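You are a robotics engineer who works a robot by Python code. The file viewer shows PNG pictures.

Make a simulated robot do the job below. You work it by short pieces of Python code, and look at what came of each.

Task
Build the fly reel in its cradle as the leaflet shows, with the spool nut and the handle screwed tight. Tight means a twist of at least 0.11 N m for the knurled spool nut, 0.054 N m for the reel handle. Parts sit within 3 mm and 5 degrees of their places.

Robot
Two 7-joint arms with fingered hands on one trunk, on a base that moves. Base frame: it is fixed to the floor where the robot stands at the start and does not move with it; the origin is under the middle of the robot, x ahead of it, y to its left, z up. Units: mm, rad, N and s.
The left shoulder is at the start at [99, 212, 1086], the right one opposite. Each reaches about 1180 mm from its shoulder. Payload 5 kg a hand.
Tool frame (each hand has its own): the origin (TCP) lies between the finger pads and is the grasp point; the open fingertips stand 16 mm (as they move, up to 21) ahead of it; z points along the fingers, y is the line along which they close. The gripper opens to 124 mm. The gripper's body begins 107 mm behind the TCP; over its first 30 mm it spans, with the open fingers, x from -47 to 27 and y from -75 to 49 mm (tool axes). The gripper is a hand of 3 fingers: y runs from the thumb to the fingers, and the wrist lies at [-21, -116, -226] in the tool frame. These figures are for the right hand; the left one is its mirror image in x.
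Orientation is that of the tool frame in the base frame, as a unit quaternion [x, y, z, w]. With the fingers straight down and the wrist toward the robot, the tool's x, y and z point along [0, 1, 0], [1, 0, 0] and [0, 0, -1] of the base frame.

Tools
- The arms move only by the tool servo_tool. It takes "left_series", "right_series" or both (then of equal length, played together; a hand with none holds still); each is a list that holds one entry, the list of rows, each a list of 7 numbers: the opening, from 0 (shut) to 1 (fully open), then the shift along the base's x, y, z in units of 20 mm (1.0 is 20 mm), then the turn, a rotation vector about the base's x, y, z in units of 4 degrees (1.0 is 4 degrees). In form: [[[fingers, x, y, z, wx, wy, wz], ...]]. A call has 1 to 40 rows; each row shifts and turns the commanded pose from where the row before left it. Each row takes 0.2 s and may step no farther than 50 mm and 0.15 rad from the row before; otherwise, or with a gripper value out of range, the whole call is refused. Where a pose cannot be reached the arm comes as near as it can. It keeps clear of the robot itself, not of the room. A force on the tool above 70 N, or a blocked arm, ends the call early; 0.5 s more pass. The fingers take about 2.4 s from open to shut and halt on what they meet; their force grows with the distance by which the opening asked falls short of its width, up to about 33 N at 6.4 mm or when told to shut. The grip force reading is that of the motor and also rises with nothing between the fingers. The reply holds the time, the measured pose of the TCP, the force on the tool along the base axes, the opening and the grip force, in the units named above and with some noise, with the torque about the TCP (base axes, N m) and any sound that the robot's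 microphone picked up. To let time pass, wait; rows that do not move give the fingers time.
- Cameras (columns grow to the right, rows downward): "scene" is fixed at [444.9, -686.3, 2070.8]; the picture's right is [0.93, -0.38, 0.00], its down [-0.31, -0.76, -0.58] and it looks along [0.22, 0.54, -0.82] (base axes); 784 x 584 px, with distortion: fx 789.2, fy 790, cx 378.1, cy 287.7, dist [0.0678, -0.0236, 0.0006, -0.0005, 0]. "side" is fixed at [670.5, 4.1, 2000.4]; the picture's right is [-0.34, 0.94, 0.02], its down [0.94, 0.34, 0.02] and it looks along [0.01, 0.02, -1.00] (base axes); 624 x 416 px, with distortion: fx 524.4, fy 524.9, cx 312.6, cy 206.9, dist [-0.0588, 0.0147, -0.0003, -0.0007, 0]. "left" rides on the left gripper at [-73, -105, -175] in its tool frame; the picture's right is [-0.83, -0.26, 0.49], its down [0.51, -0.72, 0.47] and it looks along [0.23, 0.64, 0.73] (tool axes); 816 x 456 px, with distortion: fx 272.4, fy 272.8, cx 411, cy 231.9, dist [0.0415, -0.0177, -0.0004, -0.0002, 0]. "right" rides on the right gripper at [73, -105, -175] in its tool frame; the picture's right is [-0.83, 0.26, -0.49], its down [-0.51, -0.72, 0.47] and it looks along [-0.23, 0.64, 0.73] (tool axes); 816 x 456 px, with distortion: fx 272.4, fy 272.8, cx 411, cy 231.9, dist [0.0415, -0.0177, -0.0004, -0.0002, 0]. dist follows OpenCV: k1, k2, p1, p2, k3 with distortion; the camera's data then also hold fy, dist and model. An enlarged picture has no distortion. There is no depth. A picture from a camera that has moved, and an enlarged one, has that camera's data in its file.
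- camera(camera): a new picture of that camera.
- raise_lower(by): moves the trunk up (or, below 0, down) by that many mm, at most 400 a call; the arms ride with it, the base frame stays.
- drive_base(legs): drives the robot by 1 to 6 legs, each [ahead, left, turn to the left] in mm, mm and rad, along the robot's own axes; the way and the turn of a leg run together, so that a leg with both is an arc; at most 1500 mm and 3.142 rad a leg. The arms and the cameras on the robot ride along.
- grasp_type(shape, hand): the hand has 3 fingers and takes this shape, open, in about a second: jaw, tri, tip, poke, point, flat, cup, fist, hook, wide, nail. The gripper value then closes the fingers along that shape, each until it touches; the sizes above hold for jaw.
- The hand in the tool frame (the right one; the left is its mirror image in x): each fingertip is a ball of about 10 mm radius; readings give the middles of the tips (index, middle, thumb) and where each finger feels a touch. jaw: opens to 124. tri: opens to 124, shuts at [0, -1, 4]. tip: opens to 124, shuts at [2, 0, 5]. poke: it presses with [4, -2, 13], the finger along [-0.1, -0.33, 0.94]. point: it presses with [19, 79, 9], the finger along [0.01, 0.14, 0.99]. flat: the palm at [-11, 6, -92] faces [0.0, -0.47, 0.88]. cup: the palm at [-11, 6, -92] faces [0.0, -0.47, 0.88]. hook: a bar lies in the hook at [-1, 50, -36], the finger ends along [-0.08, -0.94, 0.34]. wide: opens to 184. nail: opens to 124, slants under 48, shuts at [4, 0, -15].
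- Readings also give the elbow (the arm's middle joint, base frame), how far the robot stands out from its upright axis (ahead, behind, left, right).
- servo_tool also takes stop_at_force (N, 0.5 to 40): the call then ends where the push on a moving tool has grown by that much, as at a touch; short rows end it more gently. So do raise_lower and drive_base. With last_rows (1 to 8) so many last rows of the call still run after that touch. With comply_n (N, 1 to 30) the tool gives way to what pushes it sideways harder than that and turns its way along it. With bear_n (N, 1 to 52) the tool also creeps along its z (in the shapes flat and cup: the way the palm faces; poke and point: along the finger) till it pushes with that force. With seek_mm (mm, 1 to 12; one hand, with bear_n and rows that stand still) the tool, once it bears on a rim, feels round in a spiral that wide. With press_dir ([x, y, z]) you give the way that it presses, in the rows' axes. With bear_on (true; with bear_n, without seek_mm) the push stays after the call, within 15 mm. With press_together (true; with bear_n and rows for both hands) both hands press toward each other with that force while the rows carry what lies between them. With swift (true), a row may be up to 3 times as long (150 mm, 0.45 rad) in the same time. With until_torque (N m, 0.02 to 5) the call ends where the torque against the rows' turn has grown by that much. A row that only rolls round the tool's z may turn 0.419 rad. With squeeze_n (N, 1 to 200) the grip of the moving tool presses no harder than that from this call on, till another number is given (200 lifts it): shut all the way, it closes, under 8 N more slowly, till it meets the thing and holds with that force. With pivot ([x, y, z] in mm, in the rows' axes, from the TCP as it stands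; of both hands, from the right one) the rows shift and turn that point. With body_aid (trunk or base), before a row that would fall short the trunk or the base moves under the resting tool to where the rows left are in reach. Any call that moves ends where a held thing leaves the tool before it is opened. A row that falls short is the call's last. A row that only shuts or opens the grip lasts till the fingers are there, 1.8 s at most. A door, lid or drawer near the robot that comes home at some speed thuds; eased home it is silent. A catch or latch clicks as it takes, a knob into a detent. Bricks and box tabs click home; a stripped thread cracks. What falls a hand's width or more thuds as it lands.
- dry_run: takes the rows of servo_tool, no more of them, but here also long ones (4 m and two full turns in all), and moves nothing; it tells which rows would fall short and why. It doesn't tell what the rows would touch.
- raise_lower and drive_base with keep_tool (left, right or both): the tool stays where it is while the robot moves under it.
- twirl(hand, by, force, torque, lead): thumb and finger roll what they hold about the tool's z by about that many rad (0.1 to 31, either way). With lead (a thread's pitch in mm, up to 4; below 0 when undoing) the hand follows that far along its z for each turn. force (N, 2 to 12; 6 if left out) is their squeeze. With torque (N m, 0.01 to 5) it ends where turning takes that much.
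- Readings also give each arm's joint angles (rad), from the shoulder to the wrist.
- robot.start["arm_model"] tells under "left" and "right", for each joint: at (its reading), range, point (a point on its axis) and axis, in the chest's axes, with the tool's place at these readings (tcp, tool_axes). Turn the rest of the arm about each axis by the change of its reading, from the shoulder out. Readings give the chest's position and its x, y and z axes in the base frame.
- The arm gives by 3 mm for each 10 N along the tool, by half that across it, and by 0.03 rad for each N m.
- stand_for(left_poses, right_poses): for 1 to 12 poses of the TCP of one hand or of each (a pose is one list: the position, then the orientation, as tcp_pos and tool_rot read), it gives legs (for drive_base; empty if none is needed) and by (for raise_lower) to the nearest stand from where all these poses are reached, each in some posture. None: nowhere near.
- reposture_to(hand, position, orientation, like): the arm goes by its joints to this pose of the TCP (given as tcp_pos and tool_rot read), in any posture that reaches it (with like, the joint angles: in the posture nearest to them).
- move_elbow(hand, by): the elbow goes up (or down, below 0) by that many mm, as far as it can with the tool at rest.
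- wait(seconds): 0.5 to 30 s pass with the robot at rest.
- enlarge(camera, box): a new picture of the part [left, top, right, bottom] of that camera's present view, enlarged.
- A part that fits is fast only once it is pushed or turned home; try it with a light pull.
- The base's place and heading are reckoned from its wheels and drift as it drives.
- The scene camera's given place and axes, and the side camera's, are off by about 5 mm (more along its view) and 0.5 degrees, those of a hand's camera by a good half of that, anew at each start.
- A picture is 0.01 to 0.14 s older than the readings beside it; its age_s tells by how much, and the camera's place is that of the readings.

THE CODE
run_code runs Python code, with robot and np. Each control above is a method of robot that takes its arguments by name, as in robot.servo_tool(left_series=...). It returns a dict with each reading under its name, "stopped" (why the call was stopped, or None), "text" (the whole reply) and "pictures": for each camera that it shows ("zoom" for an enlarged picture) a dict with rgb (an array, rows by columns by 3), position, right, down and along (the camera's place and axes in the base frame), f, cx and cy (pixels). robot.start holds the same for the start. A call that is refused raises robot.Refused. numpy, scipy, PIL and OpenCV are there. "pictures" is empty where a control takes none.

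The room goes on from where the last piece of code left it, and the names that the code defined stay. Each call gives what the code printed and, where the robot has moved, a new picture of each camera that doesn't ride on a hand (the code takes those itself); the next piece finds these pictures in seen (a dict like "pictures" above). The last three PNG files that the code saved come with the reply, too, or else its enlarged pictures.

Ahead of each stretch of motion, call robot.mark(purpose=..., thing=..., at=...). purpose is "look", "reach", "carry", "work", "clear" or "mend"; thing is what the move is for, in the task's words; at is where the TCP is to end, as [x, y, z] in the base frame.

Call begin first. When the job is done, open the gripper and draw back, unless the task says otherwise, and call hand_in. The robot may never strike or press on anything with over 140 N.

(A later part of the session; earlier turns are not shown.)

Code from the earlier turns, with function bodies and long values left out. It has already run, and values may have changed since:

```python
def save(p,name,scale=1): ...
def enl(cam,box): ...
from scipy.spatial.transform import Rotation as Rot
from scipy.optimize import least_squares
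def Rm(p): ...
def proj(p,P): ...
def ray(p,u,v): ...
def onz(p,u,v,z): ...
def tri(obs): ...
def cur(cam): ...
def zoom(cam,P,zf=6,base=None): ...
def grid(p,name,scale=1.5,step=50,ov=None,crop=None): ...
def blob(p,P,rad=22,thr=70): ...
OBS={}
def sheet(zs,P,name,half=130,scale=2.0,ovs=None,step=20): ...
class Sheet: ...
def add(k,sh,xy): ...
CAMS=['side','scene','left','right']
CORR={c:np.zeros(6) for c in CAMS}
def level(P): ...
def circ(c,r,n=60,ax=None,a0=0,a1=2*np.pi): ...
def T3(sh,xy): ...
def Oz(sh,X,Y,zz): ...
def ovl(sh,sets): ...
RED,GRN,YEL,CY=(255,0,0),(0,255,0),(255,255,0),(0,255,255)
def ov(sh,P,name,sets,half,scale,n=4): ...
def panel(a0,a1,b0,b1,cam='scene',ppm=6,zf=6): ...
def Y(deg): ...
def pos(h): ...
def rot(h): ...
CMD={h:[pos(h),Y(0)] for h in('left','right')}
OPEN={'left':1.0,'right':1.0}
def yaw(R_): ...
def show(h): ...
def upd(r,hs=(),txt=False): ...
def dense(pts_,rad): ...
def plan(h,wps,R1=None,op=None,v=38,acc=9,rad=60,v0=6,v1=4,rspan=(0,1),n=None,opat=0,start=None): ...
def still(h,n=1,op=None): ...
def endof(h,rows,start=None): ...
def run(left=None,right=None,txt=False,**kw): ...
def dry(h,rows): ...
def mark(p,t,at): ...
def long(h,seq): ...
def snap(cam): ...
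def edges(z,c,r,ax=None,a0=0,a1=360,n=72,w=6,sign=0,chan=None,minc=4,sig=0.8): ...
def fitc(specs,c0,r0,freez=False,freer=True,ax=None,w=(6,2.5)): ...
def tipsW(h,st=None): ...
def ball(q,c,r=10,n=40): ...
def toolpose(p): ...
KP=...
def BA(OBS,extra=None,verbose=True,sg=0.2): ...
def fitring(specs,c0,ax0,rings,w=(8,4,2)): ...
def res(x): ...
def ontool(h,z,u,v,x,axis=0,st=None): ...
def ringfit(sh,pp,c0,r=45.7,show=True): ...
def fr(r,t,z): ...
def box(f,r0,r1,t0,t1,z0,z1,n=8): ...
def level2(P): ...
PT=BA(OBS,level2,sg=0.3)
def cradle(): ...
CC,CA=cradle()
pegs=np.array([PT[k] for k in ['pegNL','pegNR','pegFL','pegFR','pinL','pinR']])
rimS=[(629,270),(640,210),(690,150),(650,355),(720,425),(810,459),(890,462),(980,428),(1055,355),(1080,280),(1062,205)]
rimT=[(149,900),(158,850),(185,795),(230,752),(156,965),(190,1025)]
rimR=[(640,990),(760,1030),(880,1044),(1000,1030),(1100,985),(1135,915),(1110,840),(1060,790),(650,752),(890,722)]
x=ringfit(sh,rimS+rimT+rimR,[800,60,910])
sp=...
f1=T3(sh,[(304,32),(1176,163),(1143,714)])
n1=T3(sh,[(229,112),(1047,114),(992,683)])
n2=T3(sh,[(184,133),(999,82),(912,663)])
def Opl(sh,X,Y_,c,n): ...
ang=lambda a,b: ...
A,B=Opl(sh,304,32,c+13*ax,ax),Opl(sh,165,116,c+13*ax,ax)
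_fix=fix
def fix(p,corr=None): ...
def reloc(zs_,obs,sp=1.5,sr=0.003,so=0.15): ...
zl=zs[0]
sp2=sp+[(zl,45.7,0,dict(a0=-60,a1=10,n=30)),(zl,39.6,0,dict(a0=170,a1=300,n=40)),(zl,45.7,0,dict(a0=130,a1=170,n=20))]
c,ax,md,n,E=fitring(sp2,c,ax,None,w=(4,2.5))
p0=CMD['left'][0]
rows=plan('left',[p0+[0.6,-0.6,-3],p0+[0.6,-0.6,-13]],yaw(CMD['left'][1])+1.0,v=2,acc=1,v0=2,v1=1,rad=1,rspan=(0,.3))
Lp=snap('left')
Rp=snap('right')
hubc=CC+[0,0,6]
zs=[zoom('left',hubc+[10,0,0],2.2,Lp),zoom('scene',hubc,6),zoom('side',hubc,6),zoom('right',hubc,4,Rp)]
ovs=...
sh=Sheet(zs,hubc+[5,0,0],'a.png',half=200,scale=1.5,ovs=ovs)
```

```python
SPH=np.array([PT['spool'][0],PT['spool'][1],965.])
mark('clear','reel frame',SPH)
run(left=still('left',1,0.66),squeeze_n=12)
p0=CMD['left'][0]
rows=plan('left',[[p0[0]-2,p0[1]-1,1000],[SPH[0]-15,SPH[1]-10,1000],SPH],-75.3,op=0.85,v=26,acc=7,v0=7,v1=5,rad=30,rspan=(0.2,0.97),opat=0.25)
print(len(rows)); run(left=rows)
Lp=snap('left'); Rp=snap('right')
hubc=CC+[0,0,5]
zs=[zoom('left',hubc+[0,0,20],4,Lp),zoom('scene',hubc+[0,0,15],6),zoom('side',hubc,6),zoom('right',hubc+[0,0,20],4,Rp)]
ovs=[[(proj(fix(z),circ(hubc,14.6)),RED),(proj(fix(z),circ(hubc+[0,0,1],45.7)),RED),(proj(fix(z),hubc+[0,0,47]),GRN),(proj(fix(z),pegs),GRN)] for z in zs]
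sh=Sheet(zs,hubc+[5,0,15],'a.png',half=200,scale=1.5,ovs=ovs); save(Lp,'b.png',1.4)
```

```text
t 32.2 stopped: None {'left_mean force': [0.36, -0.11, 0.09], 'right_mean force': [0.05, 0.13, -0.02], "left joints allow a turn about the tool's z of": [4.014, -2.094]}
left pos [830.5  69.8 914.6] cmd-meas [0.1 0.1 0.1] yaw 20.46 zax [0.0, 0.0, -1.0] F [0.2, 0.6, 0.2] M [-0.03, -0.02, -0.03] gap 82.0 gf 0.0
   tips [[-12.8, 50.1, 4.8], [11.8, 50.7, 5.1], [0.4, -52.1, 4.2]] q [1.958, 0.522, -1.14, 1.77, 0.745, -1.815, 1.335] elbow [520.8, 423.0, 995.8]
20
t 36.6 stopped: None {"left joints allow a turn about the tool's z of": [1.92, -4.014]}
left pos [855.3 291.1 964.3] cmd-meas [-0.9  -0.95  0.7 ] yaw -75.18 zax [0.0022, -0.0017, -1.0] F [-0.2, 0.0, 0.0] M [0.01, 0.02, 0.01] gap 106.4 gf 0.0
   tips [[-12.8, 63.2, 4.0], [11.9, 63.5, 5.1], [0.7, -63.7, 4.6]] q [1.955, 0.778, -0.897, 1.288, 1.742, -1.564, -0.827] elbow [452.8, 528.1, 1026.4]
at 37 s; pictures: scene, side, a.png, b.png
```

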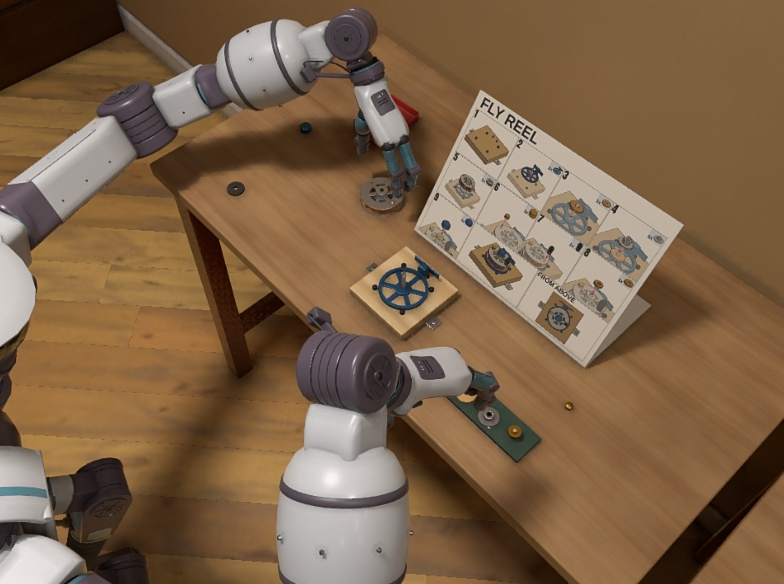

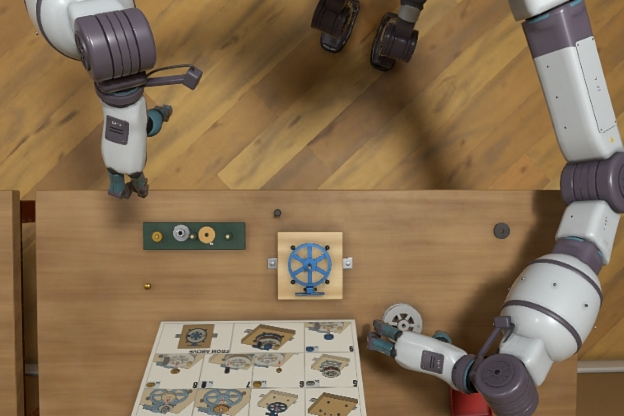

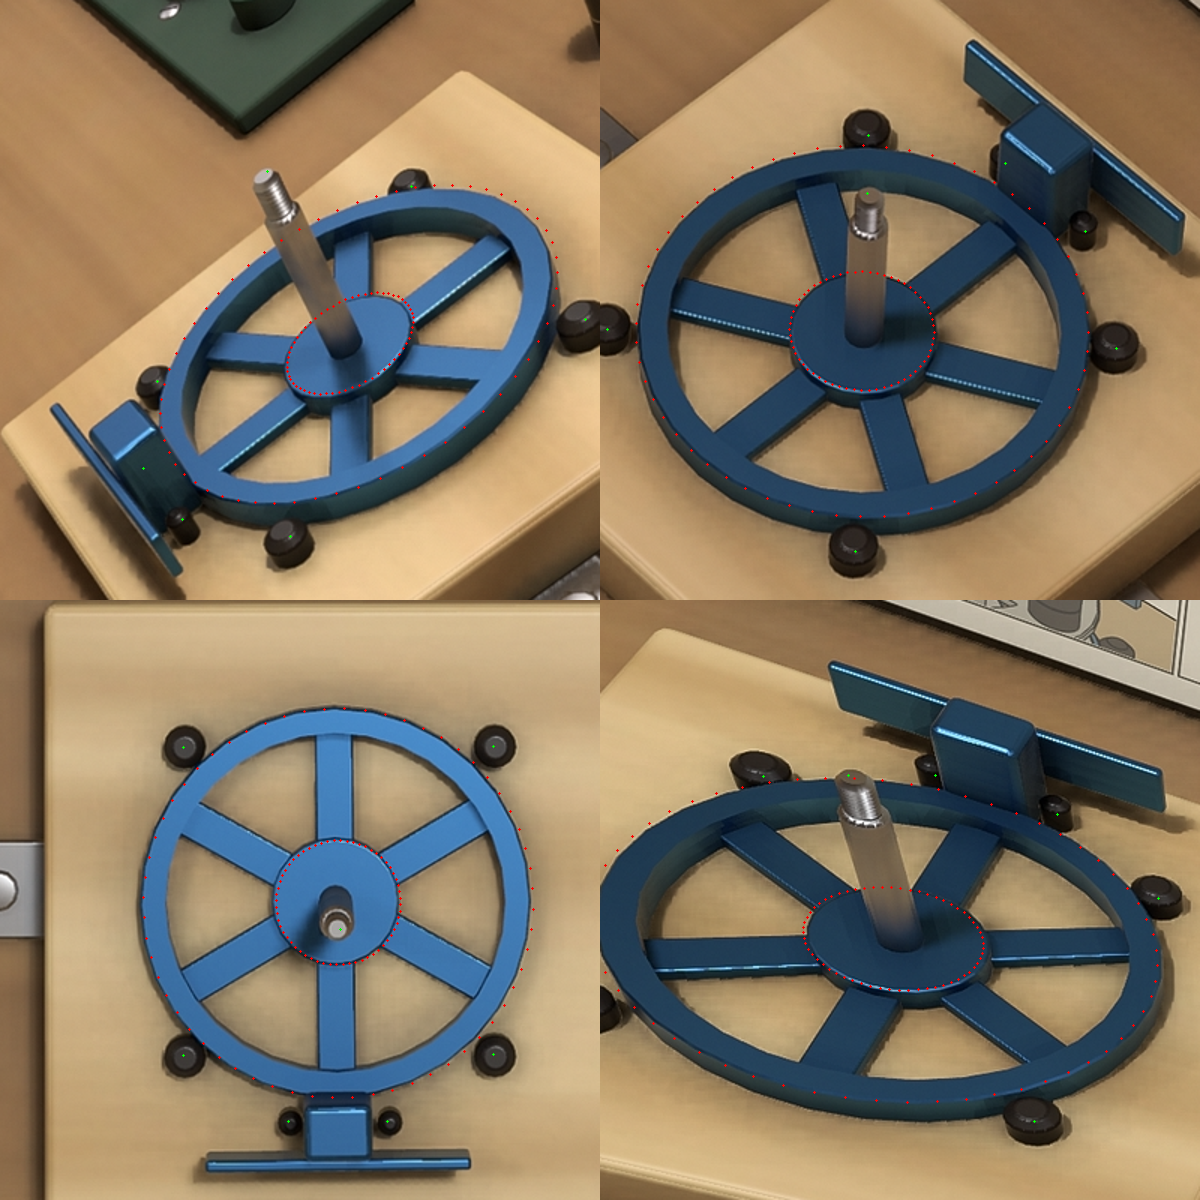

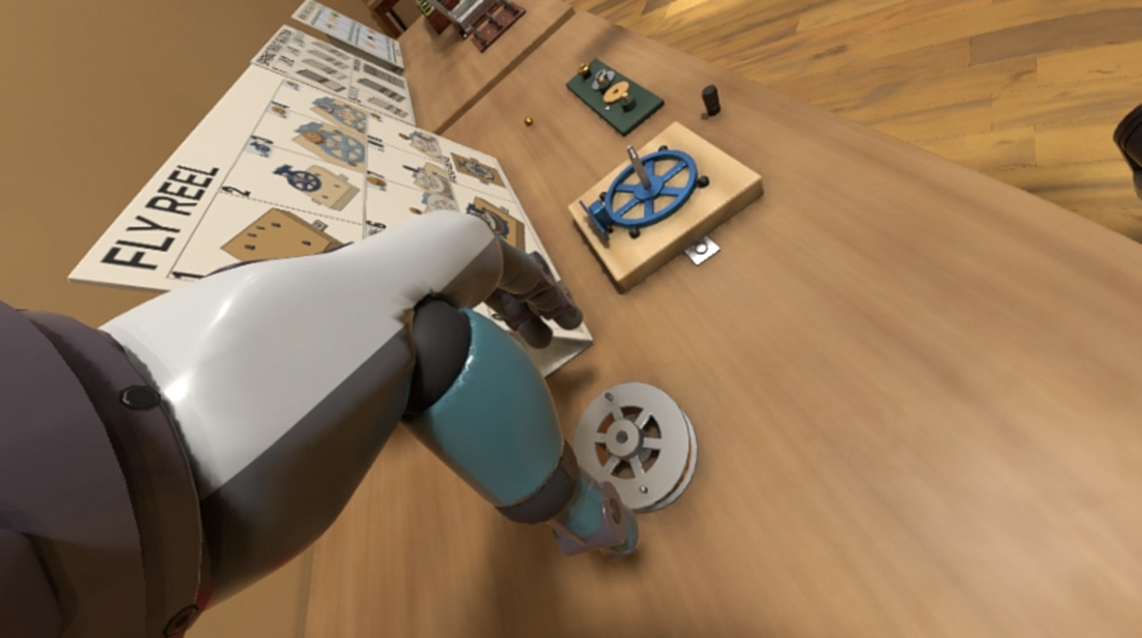

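```python
zL=zoom('left',CC+[0,0,45],6,Lp); zL2=zoom('left',PT['spool'],4,Lp); zL3=zoom('left',PT['cork'],6,Lp); zL4=zoom('left',PT['cw'],6,Lp); zL5=zoom('left',PT['handle'],6,Lp); zR=zoom('right',CC+[0,0,45],6,Rp)
shq=Sheet([zL,zs[1],zs[2],zR,zL2,zL3,zL4,zL5,zL2],[CC+[0,0,47]]*4+[PT['spool'],PT['cork'],PT['cw'],PT['handle'],PT['stud']],'a.png',half=50,scale=4,cols=3)
```

```text
at 37 s; pictures: a.png
```

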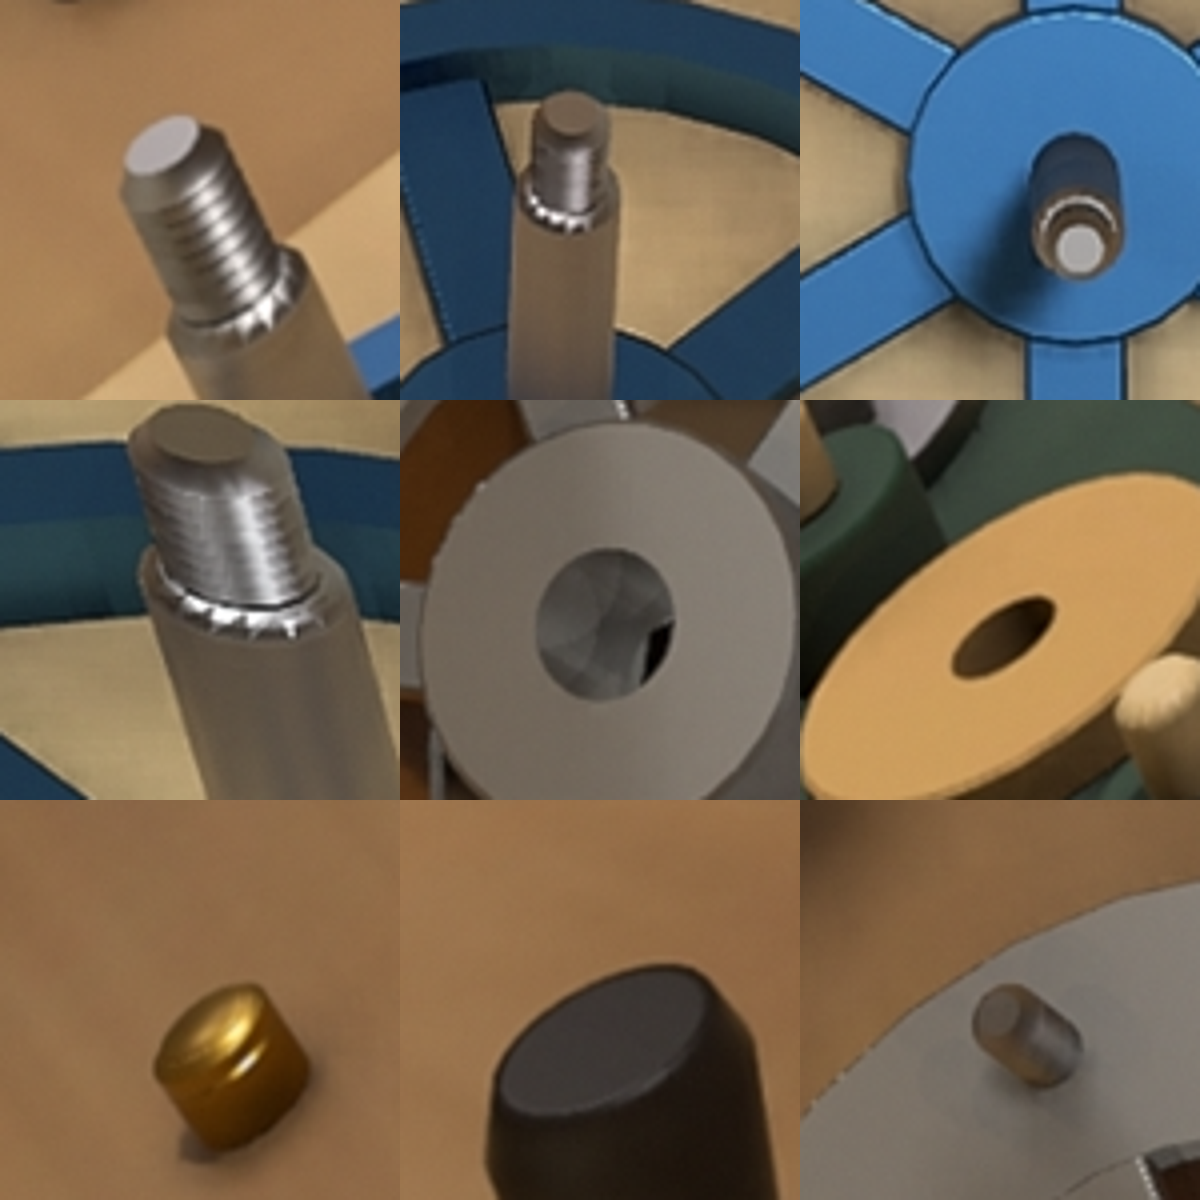

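```python
OBS['sp3']=[shq(161,146),shq(571,116),shq(1079,248),shq(202,435)]
OBS['spool'].append(shq(606,624)); OBS['cork'].append(shq(1004,638)); OBS['cw'].append(shq(203,1030)); OBS['handle'].append(shq(602,1042)); OBS['stud'].append(shq(997,1014))
OBS['hub3']=[sh(349,347),sh(862,333),sh(336,902),sh(899,941)]
for k,p in(('pegNL',(582,326)),('pegFL',(289,543))): OBS[k].append(sh(*p))
DELTA={}
def pkey(p): return (p['cam'],)+tuple(np.round(p['position'],1))
def near_key(p):
    if p['cam'] in('side','scene'): return None
    for k in DELTA:
        if k[0]==p['cam'] and np.linalg.norm(np.array(k[1:])-p['position'])<0.45: return k
def fix(p,corr=None,delta=None):
    if p.get('reloc') is not None and corr is None: return dict(p,**p['reloc'])
    q=_fix(p,corr); k=near_key(p)
    if k is not None:
        x=(delta or DELTA)[k]; dR=Rot.from_rotvec(x[:3]).as_matrix(); Cn=q['position']+210*q['along']
        q['position']=Cn+dR@(q['position']-Cn)+x[3:]; q['right'],q['down'],q['along']=Rm(q)@dR.T
    return q
def BA(OBS,extra=None,verbose=True,sg=0.2):
    keys=list(OBS)
    for k in keys:
        for z,u,v in OBS[k]:
            if z['cam'] in('left','right') and near_key(z) is None: DELTA[pkey(z)]=np.zeros(6)
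    dk=list(DELTA); n0=24+6*len(dk)
    X0=np.concatenate([CORR[c] for c in CAMS]+[DELTA[k] for k in dk]+[PT[k] if k in PT else tri([(fix(z),u,v) for z,u,v in OBS[k]])[0] for k in keys])
    allo=[(z,u,v,j,sg) for j,k in enumerate(keys) for z,u,v in OBS[k]]; gk=lambda z:(z['cam'],near_key(z))
    reps={gk(z):z for z,*_ in allo+[k[0] for k in KP]}
    def nrm(z,u,v):
        d=Rm(z)@ray(z,u,v)[1]; return d[:2]/d[2]
    OO=[(gk(z),nrm(z,u,v),j,s) for z,u,v,j,s in allo]; KK=[(gk(z),nrm(z,u,v),P,s) for (z,u,v),P,s in KP]
    def res(X):
        co={c:X[6*i:6*i+6] for i,c in enumerate(CAMS)}; de={k:X[24+6*i:30+6*i] for i,k in enumerate(dk)}; out=[]
        for c in CAMS:
            s=(0.005,3.5) if c in('side','scene') else (0.003,2.0); out+=[co[c][:3]/s[0],co[c][3:]/s[1]]
        for k in dk: out+=[de[k][:3]/0.0015,de[k][3:]/0.6]
        Q={}; Q0={}
        for g,z in reps.items():
            q=fix(z,co,de); Q[g]=(q['position'],Rm(q))
        def e(g,m,P,QQ=Q):
            q=QQ[g][1]@(P-QQ[g][0]); return q[:2]-m*q[2]
        for g,m,j,s in OO: out.append(e(g,m,X[n0+3*j:n0+3+3*j])/s)
        for g,m,P,s in KK:
            if g[1] is not None: q=_fix(reps[g],co); out.append(e(g,m,P,{g:(q['position'],Rm(q))})/s)
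            else: out.append(e(g,m,P)/s)
        if extra: out.append(extra({k:X[n0+3*j:n0+3+3*j] for j,k in enumerate(keys)}))
        return np.concatenate(out)
    s=least_squares(res,X0,loss='soft_l1',f_scale=2,x_scale='jac')
    for i,c in enumerate(CAMS): CORR[c]=s.x[6*i:6*i+6]
    for i,k in enumerate(dk): DELTA[k]=s.x[24+6*i:30+6*i]
    P={k:s.x[n0+3*j:n0+3+3*j] for j,k in enumerate(keys)}
    if verbose:
        for c in CAMS: print(c,np.degrees(CORR[c][:3]),CORR[c][3:])
        for k in dk: print(k[0],np.array(k[1:]),np.degrees(DELTA[k][:3]),DELTA[k][3:])
        for k in keys: print(k,P[k],tri([(fix(z),u,v) for z,u,v in OBS[k]])[1])
    return P
def level3(P): return level2(P)+[(P['sp3'][i]-P['hub3'][i])/0.3 for i in(0,1)]+[(P['sp3'][2]-P['hub3'][2]-P['sp2'][2]+P['hub2'][2])/0.3]
PT=BA(OBS,level3,sg=0.2); CC,CA=cradle(); print(CC,CA)
```

```text
side [-0.17  0.24  0.01] [-1.11  0.61 -1.84]
scene [ 0.2  -0.14 -0.34] [-1.07 -1.96  0.23]
left [ 0.08 -0.    0.08] [-1.43  0.76 -0.29]
right [ 0.11 -0.07 -0.02] [-1.9   4.19 -0.88]
left [ 558.7  239.6 1297.9] [ 0.02 -0.09 -0.03] [ 0.26 -0.33  0.02]
right [ 580.7 -198.3 1285.2] [-0.02 -0.02 -0.02] [ 0.08 -0.01  0.23]
left [ 551.   234.3 1126.1] [0.04 0.09 0.  ] [-0.16  0.19 -0.43]
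left [ 758.6  371.3 1139. ] [ 0.01  0.05 -0.03] [-1.68  0.19  0.14]
left [ 629.6  151.  1131.6] [ 0.02 -0.02  0.09] [0.92 1.07 0.46]
pegNL [753.85  83.34 895.07] [0.15 0.14 0.1  0.1  0.02 0.16]
pegNR [778.78  14.69 895.02] [0.09 0.09 0.11 0.12 0.11]
pegFL [822.4  108.24 895.13] [0.11 0.04 0.11 0.03 0.06 0.01 0.15]
pegFR [847.36  39.59 895.14] [0.04 0.05 0.12 0.13 0.08 0.  ]
pinL [845.51  90.12 895.89] [0.09 0.09 0.12 0.06 0.04 0.06]
pinR [853.49  68.16 895.84] [0.05 0.07 0.1  0.06 0.06 0.03]
spindle [677.08 248.07 923.89] [0.12 0.11 0.22 0.16]
hub [676.88 247.96 876.85] [0.1  0.12 0.14 0.03]
spool [854.42 292.44 901.65] [0.15 0.06 0.2  0.11 0.15 0.15]
stud [862.81 259.48 899.93] [0.26 0.17 0.23 0.69 0.37]
pin [845.83 325.26 898.23] [0.21 0.2  0.11]
cork [ 816.67 -167.36  883.49] [0.12 0.05 0.12 0.09 0.01]
post2 [ 829.2  -193.14  895.97] [0.09 0.04 0.11]
screw [ 833.28 -151.51  878.82] [0.09 0.11 0.14 0.04]
clutch [ 831.65 -220.15  890.73] [0.11 0.05 0.05 0.15]
brass [ 854.84 -263.59  895.95] [0.12 0.13 0.29 0.45]
cw [ 966.63 -251.09  879.37] [0.1  0.1  0.21 0.11 0.08]
handle [720.71 -40.9  896.29] [0.16 0.1  0.11 0.15 0.16]
nut [779.93 539.11 884.17] [0.19 0.19]
sp2 [686.07 250.   923.92] [0.14 0.14]
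hub2 [686.01 250.11 876.71] [0.07 0.12 0.15]
sp3 [800.64  60.57 945.29] [0.13 0.12 0.04 0.04]
hub3 [800.42  60.73 897.99] [0.24 0.15 0.27 0.18]
[800.6   61.46 893.09] 19.963718102877294
at 37 s; pictures: none, as the robot has not moved
```

```python
SP=np.array([800.55,60.62,945.3]); CK=PT['cork'].copy()
mark('reach','drag washer',[CK[0],CK[1],890])
upd(robot.grasp_type(shape='nail',hand='right'),['right']); OPEN['right']=1.0
tgt=CK-Y(5).apply([2,0,0]); tgt[2]=925
run(right=plan('right',[tgt+[-5,-3,80],tgt],5,op=0.375,v=32,acc=8,v0=8,v1=4,rad=70))
Rp=snap('right'); Lp=snap('left'); P=pos('right'); tw=tipsW('right'); save(Rp,'b.png',1.4)
zs=[zoom('right',P-[0,0,25],3,Rp),zoom('scene',P,6),zoom('side',P,6),zoom('left',P,5,Lp)]
ovs=[[(ball(fix(z),t),GRN) for t in tw]+[(proj(fix(z),circ(CK,18)),RED)] for z in zs]
sh=Sheet(zs,P-[0,0,15],'a.png',half=200,scale=1.5,ovs=ovs)
```

```text
t 37.5 stopped: None {}
right pos [ 684.7 -271.6 1108.1] cmd-meas [0.  0.1 0. ] yaw 0.08 zax [0.0014, 0.0014, -1.0] F [-0.1, 0.5, 0.5] M [-0.01, 0.01, 0.02] gap 115.7 gf 0.0
   tips [[0.6, 69.5, 2.8], [-13.7, -3.7, -54.9], [0.0, -71.7, 2.1]] q [1.97, 0.934, -0.668, 2.056, -1.948, 1.895, -2.309] elbow [402.1, -584.4, 1047.2]
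t 40.4 stopped: None {"right joints allow a turn about the tool's z of": [5.585, -0.524]}
right pos [ 817.5 -169.   926.4] cmd-meas [-0.65 -0.35 -1.4 ] yaw 4.78 zax [-0.0014, -0.0015, -1.0] F [-0.5, 0.7, -0.3] M [0.0, 0.01, 0.01] gap 46.0 gf 0.0
   tips [[2.7, 33.2, -14.8], [-12.7, -3.8, -57.0], [1.7, -33.5, -15.9]] q [1.876, 0.77, -0.998, 1.857, -2.201, 1.534, -2.321] elbow [452.3, -521.9, 990.3]
at 40 s; pictures: scene, side, b.png, a.png
```

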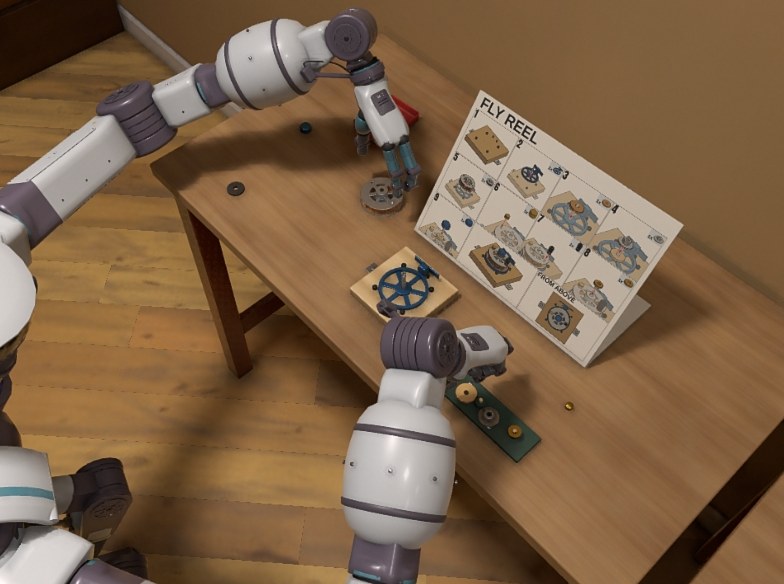

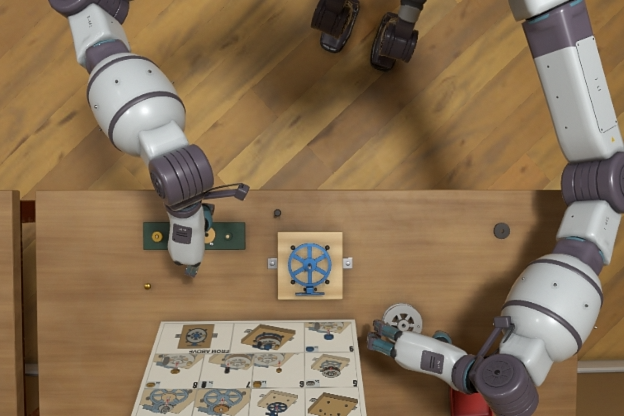

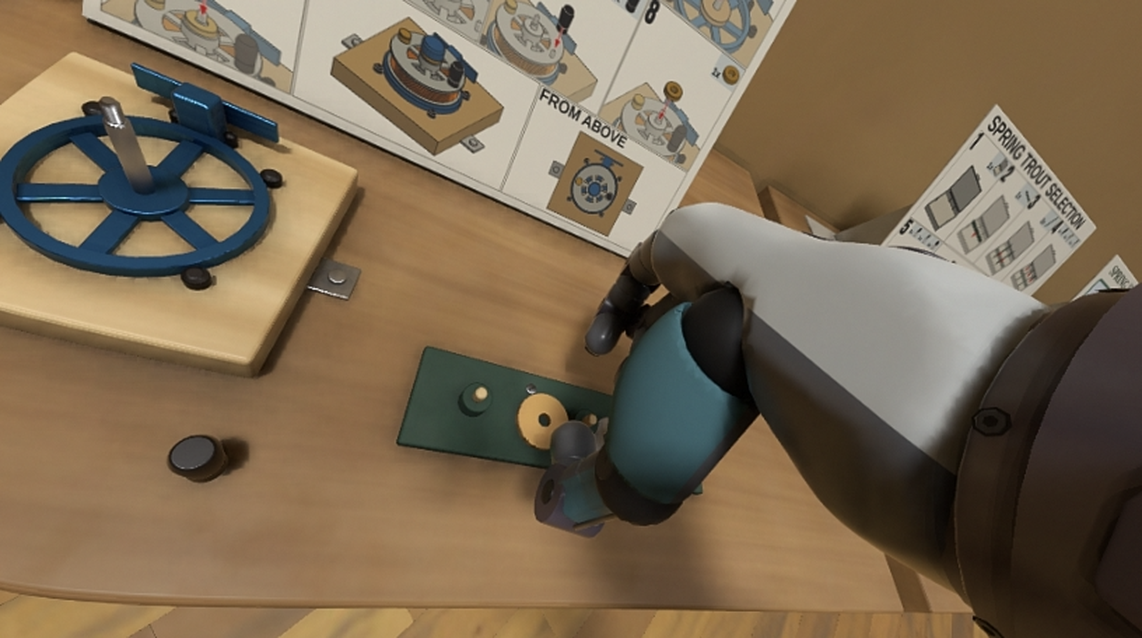

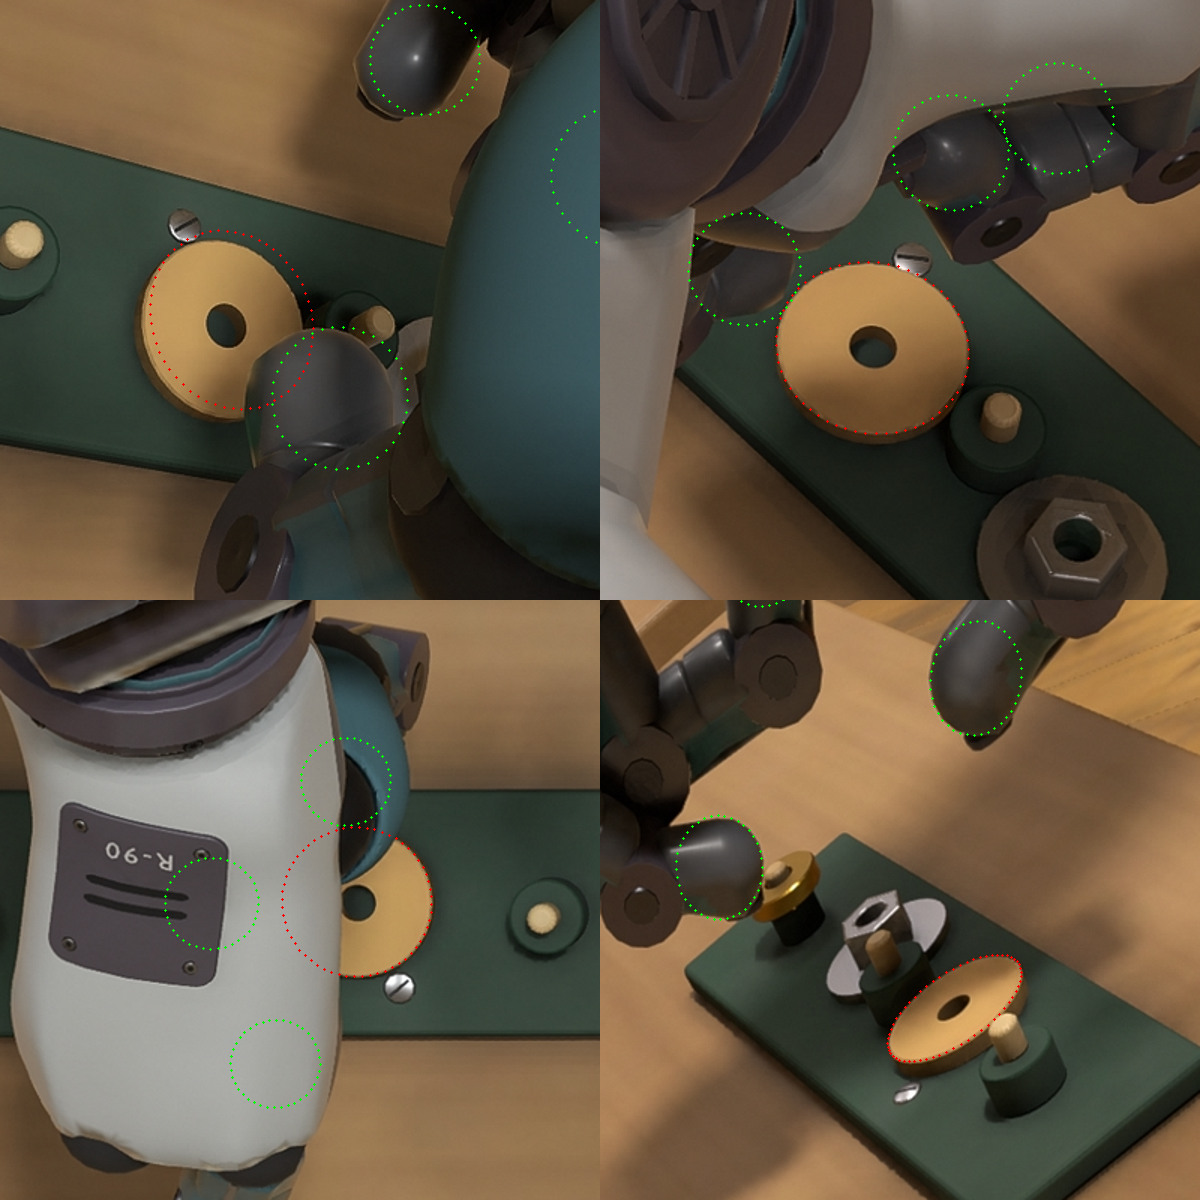

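```python
zr1=zoom('right',CK,6,Rp); zr2=zoom('right',SP,6,Rp); zr3=zoom('right',PT['handle'],6,Rp); zr4=zoom('right',tw[0],6,Rp); zl1=zoom('left',tw[0],6,Lp); zl2=zoom('left',tw[2],6,Lp); zr5=zoom('right',PT['pegFR'],6,Rp); zr6=zoom('right',PT['pegNR'],6,Rp); zr7=zoom('right',tw[2],6,Rp)
shq=Sheet([zr1,zr2,zr3,zr4,zl1,zl2,zr5,zr6,zr7],[CK+[8,8,0],SP,PT['handle'],tw[0],tw[0],tw[2],PT['pegFR'],PT['pegNR'],tw[2]],'a.png',half=133.5,scale=1.5,cols=3)
print(shq.w)
```

```text
400
at 40 s; pictures: a.png
```

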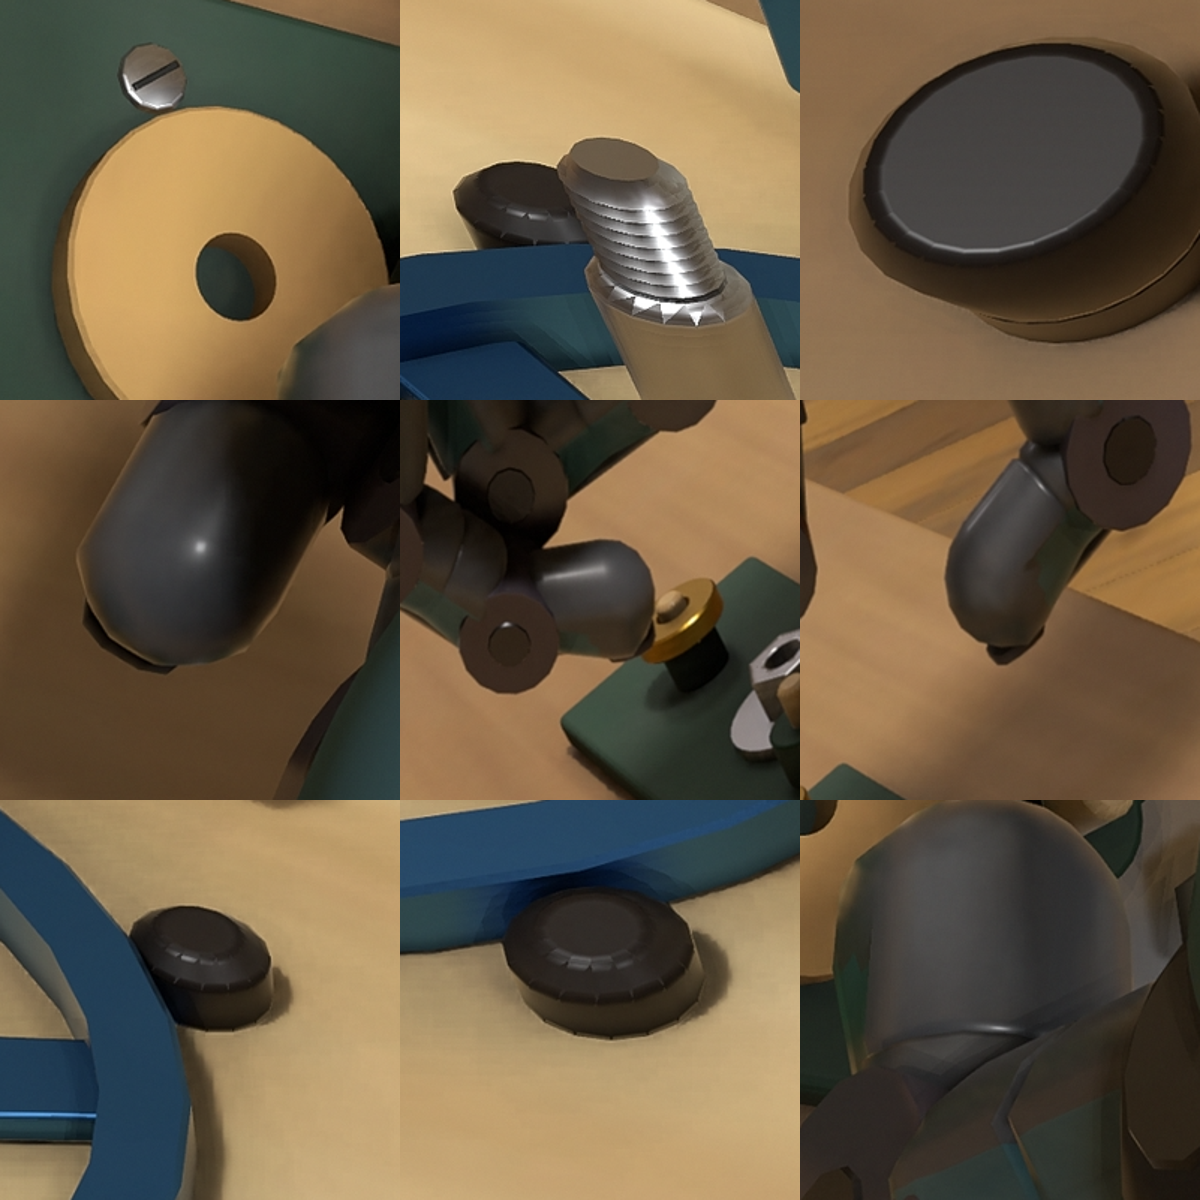

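```python
OBS['cork'].append(shq(236,277)); OBS['screw'].append(shq(153,77)); OBS['sp3'].append(shq(615,160)); OBS['handle'].append(shq(1012,152)); OBS['pegFR'].append(shq(202,968)); OBS['pegNR'].append(shq(603,962))
PT=BA(OBS,level3,sg=0.2); CC,CA=cradle(); print(CC,CA)
CK=PT['cork'].copy(); SP=PT['sp3'].copy()
def intool(h,P): return rot(h).inv().apply(np.array(P)-pos(h))
print('cork in tool',intool('right',CK))
print('index ball',intool('right',T3(shq,[(178,568),(603,600)])[0]),'thumb ball',intool('right',T3(shq,[(987,945),(996,588)])[0]))
for p in[(651,640),(997,659),(509,643),(1128,452)]: print(p,ontool('right',*shq(*p),2 if p[0] in(651,997) else 12))
print(ontool('right',*shq(120,655),2.5))
```

```text
side [-0.21  0.22 -0.01] [-1.4   1.11 -1.55]
scene [ 0.2  -0.12 -0.38] [-0.62 -1.8   0.41]
left [ 0.09 -0.02  0.05] [-1.36  1.02  0.03]
right [ 0.14 -0.06 -0.02] [-1.56  3.81 -0.49]
left [ 558.7  239.6 1297.9] [ 0.03 -0.08 -0.03] [ 0.28 -0.32  0.03]
right [ 580.7 -198.3 1285.2] [-0.01  0.03 -0.02] [-0.47  0.17 -0.19]
left [ 551.   234.3 1126.1] [ 0.04  0.09 -0.  ] [-0.28  0.21 -0.46]
left [ 758.6  371.3 1139. ] [ 0.01  0.07 -0.03] [-1.85  0.21  0.08]
left [ 629.6  151.  1131.6] [ 0.03 -0.02  0.08] [0.89 1.14 0.42]
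right [ 706.8 -103.4 1102.9] [-0.01 -0.04  0.  ] [ 0.98 -0.23  0.71]
pegNL [753.67  83.46 894.5 ] [0.15 0.14 0.1  0.1  0.03 0.16]
pegNR [778.53  14.82 894.47] [0.12 0.05 0.12 0.12 0.09 0.15]
pegFL [822.23 108.34 894.56] [0.11 0.04 0.11 0.03 0.06 0.01 0.14]
pegFR [847.15  39.67 894.56] [0.06 0.05 0.13 0.13 0.08 0.01 0.06]
pinL [845.34  90.21 895.29] [0.08 0.09 0.12 0.06 0.05 0.06]
pinR [853.32  68.23 895.23] [0.04 0.07 0.1  0.06 0.07 0.03]
spindle [676.95 248.23 923.45] [0.12 0.11 0.22 0.15]
hub [676.72 248.13 876.42] [0.1  0.12 0.14 0.03]
spool [854.31 292.55 901.1 ] [0.15 0.06 0.19 0.09 0.15 0.12]
stud [862.7  259.59 899.38] [0.27 0.18 0.23 0.72 0.39]
pin [845.73 325.38 897.7 ] [0.21 0.21 0.12]
cork [ 816.42 -167.32  882.83] [0.12 0.05 0.13 0.08 0.01 0.02]
post2 [ 828.96 -193.11  895.31] [0.08 0.03 0.09]
screw [ 833.02 -151.47  878.15] [0.09 0.12 0.16 0.04 0.03]
clutch [ 831.39 -220.12  890.06] [0.11 0.06 0.04 0.15]
brass [ 854.57 -263.58  895.26] [0.12 0.13 0.28 0.44]
cw [ 966.36 -251.11  878.61] [0.1  0.1  0.2  0.12 0.08]
handle [720.48 -40.8  895.7 ] [0.17 0.1  0.08 0.15 0.16 0.01]
nut [779.88 539.28 883.74] [0.19 0.19]
sp2 [685.93 250.16 923.48] [0.15 0.15]
hub2 [685.85 250.27 876.28] [0.07 0.12 0.14]
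sp3 [800.55  60.62 944.69] [0.08 0.17 0.08 0.02 0.17]
hub3 [800.25  60.82 897.4 ] [0.24 0.15 0.26 0.18]
[800.4   61.57 892.52] 19.92607657325925
cork in tool [ 1.82 -0.88 43.57]
index ball [  4.69  32.31 -14.17] thumb ball [  2.87 -32.71 -14.69]
(651, 640) [ 2.   28.42 -2.58]
(997, 659) [  2.   -27.87  -4.36]
(509, 643) [ 12.    51.14 -20.73]
(1128, 452) [ 12.   -60.34 -24.06]
[ 2.5  29.97 -0.76]
at 40 s; pictures: none, as the robot has not moved
```

```python
d=rot('right').apply([-1.2,-0.9,0]); p0=CMD['right'][0]; tgt=p0+d; tgt[2]=880.5-1.0
run(right=plan('right',[tgt+[0,0,20],tgt],op=0.30,v=12,acc=4,v0=5,v1=2,rad=10))
print('cork in tool',intool('right',CK))
def look4(h,P,zf=4,half=200,scale=1.5,sets=(),tips=True,name='a.png',other=6):
    global Lp,Rp,zs,sh
    Lp=snap('left'); Rp=snap('right'); o='left' if h=='right' else 'right'; B={'left':Lp,'right':Rp}; tw=tipsW(h)
    zs=[zoom(h,P,zf,B[h]),zoom('scene',P,6),zoom('side',P,6),zoom(o,P,other,B[o])]
    ovs=[([(ball(fix(z),t),GRN) for t in tw] if tips else [])+[(proj(fix(z),s),c) for s,c in sets] for z in zs]
    sh=Sheet(zs,P,name,half=half,scale=scale,ovs=ovs)
look4('right',CK,sets=[(circ(CK,18),RED)])
```

```text
t 42.1 stopped: None {"right joints allow a turn about the tool's z of": [5.585, -0.524]}
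right pos [ 816.  -170.5  879.8] cmd-meas [ 0.05 -0.12 -0.3 ] yaw 4.78 zax [-0.0014, -0.0015, -1.0] F [0.4, -0.8, 0.5] M [0.02, -0.01, -0.03] gap 36.9 gf 0.0
   tips [[3.8, 29.2, -14.5], [-12.7, -3.8, -57.0], [2.9, -28.3, -15.6]] q [1.817, 0.787, -1.023, 1.869, -2.248, 1.475, -2.307] elbow [437.9, -529.6, 971.8]
cork in tool [ 3.13  0.68 -3.03]
at 42 s; pictures: scene, side, a.png
```

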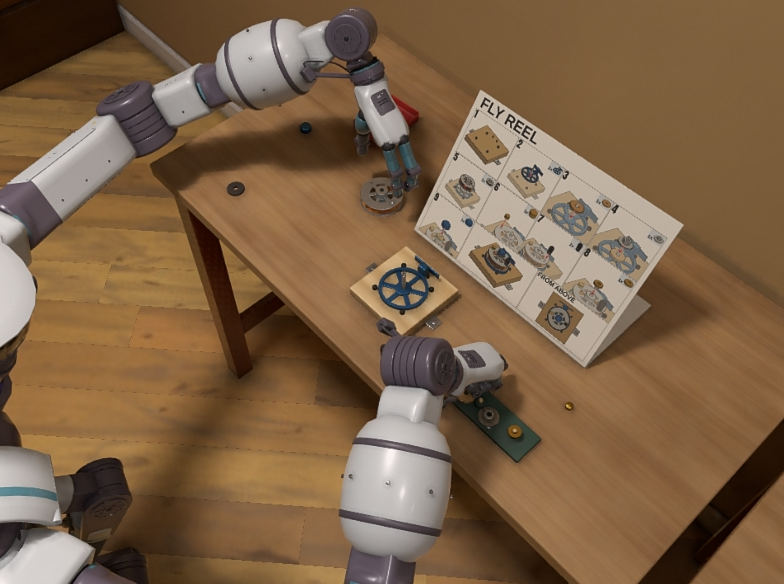

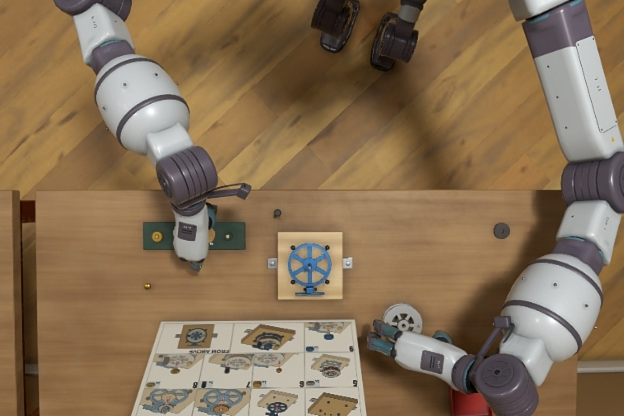

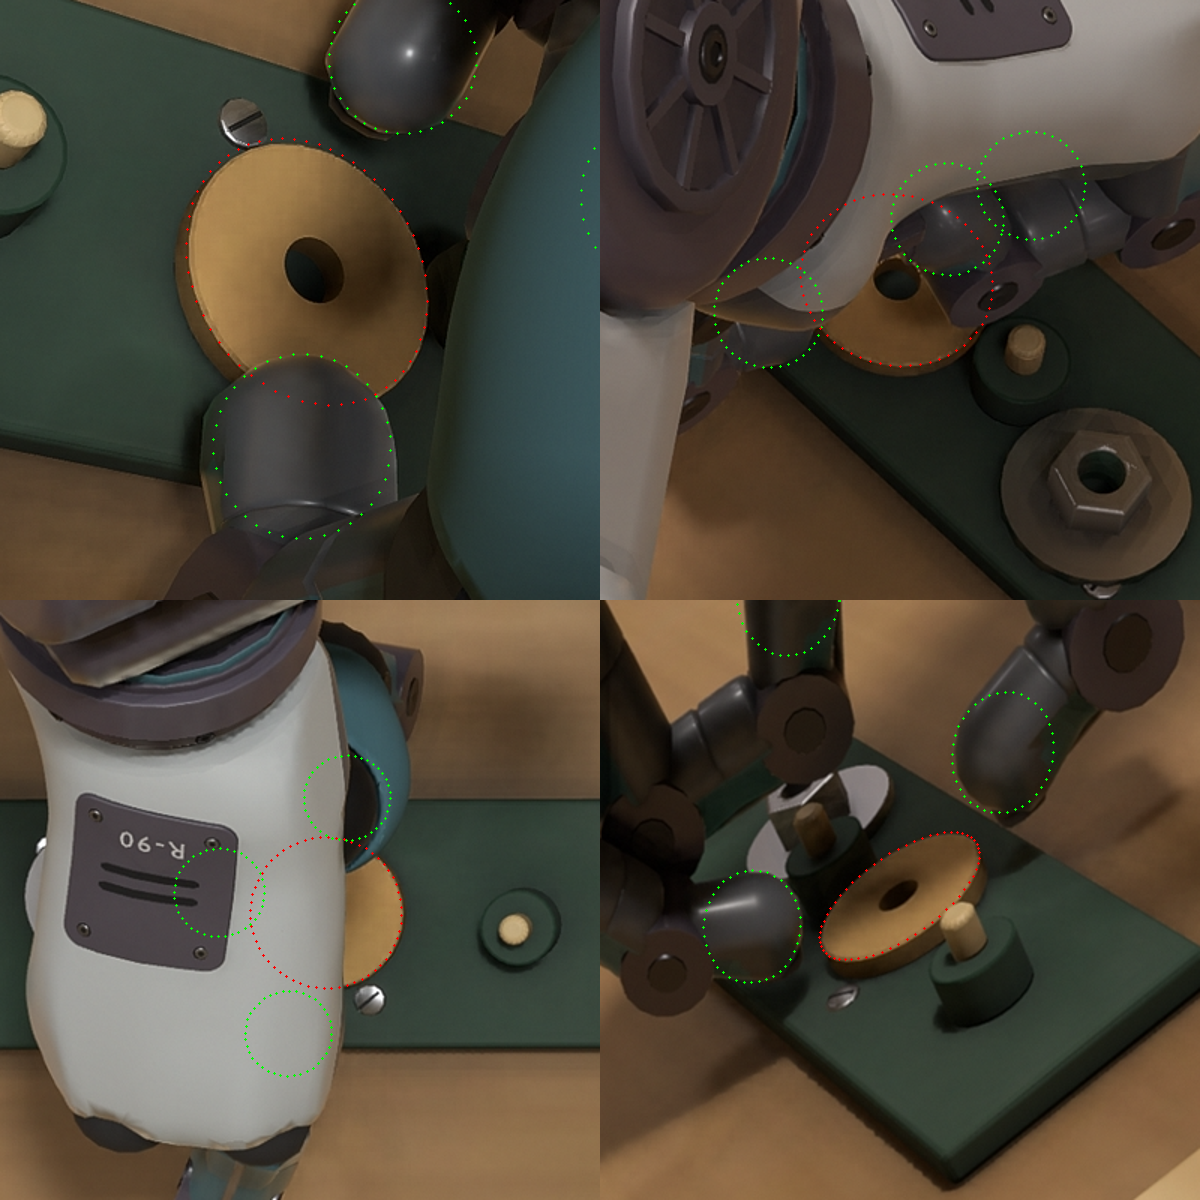

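```python
run(right=still('right',5),bear_n=3)
run(right=still('right',6,0.0),bear_n=3,squeeze_n=5)
print('cork in tool',intool('right',CK))
look4('right',CK,sets=[(circ(CK,18),RED)])
```

```text
t 43.5 stopped: None {'left_mean force': [-0.15, 0.01, 0.2], 'right_mean force': [0.08, -0.07, 0.18], "right joints allow a turn about the tool's z of": [5.585, -0.524]}
right pos [ 816.  -171.1  874.7] cmd-meas [0. 0. 0.] yaw 4.78 zax [-0.0014, -0.0015, -1.0] F [0.9, -0.5, -0.2] M [-0.01, 0.01, 0.02] gap 36.9 gf 0.2
   tips [[3.8, 29.2, -14.5], [-12.7, -3.8, -57.0], [2.9, -28.3, -15.6]] q [1.808, 0.789, -1.026, 1.869, -2.255, 1.466, -2.304] elbow [437.9, -528.9, 968.9]
t 45.9 stopped: None {'left_mean force': [-0.25, -0.15, 0.34], 'right_mean force': [0.19, -0.26, 3.51], 'right_touch': [[0.0, 16.7, -7.2], None, [-1.5, -17.7, -5.8]], "right joints allow a turn about the tool's z of": [5.585, -0.524]}
right pos [ 815.7 -171.2  874.7] cmd-meas [0. 0. 0.] yaw 5.19 zax [-0.0013, -0.0015, -1.0] F [-1.0, 0.3, 1.8] M [-0.03, -0.01, 0.02] gap 28.0 gf 5.0
   tips [[4.2, 22.8, -14.5], [-13.4, -2.9, -67.8], [3.6, -25.6, -16.2]] q [1.806, 0.791, -1.025, 1.869, -2.251, 1.459, -2.313] elbow [437.9, -528.9, 968.9]
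cork in tool [ 3.79  1.05 -8.13]
at 46 s; pictures: scene, side, a.png
```

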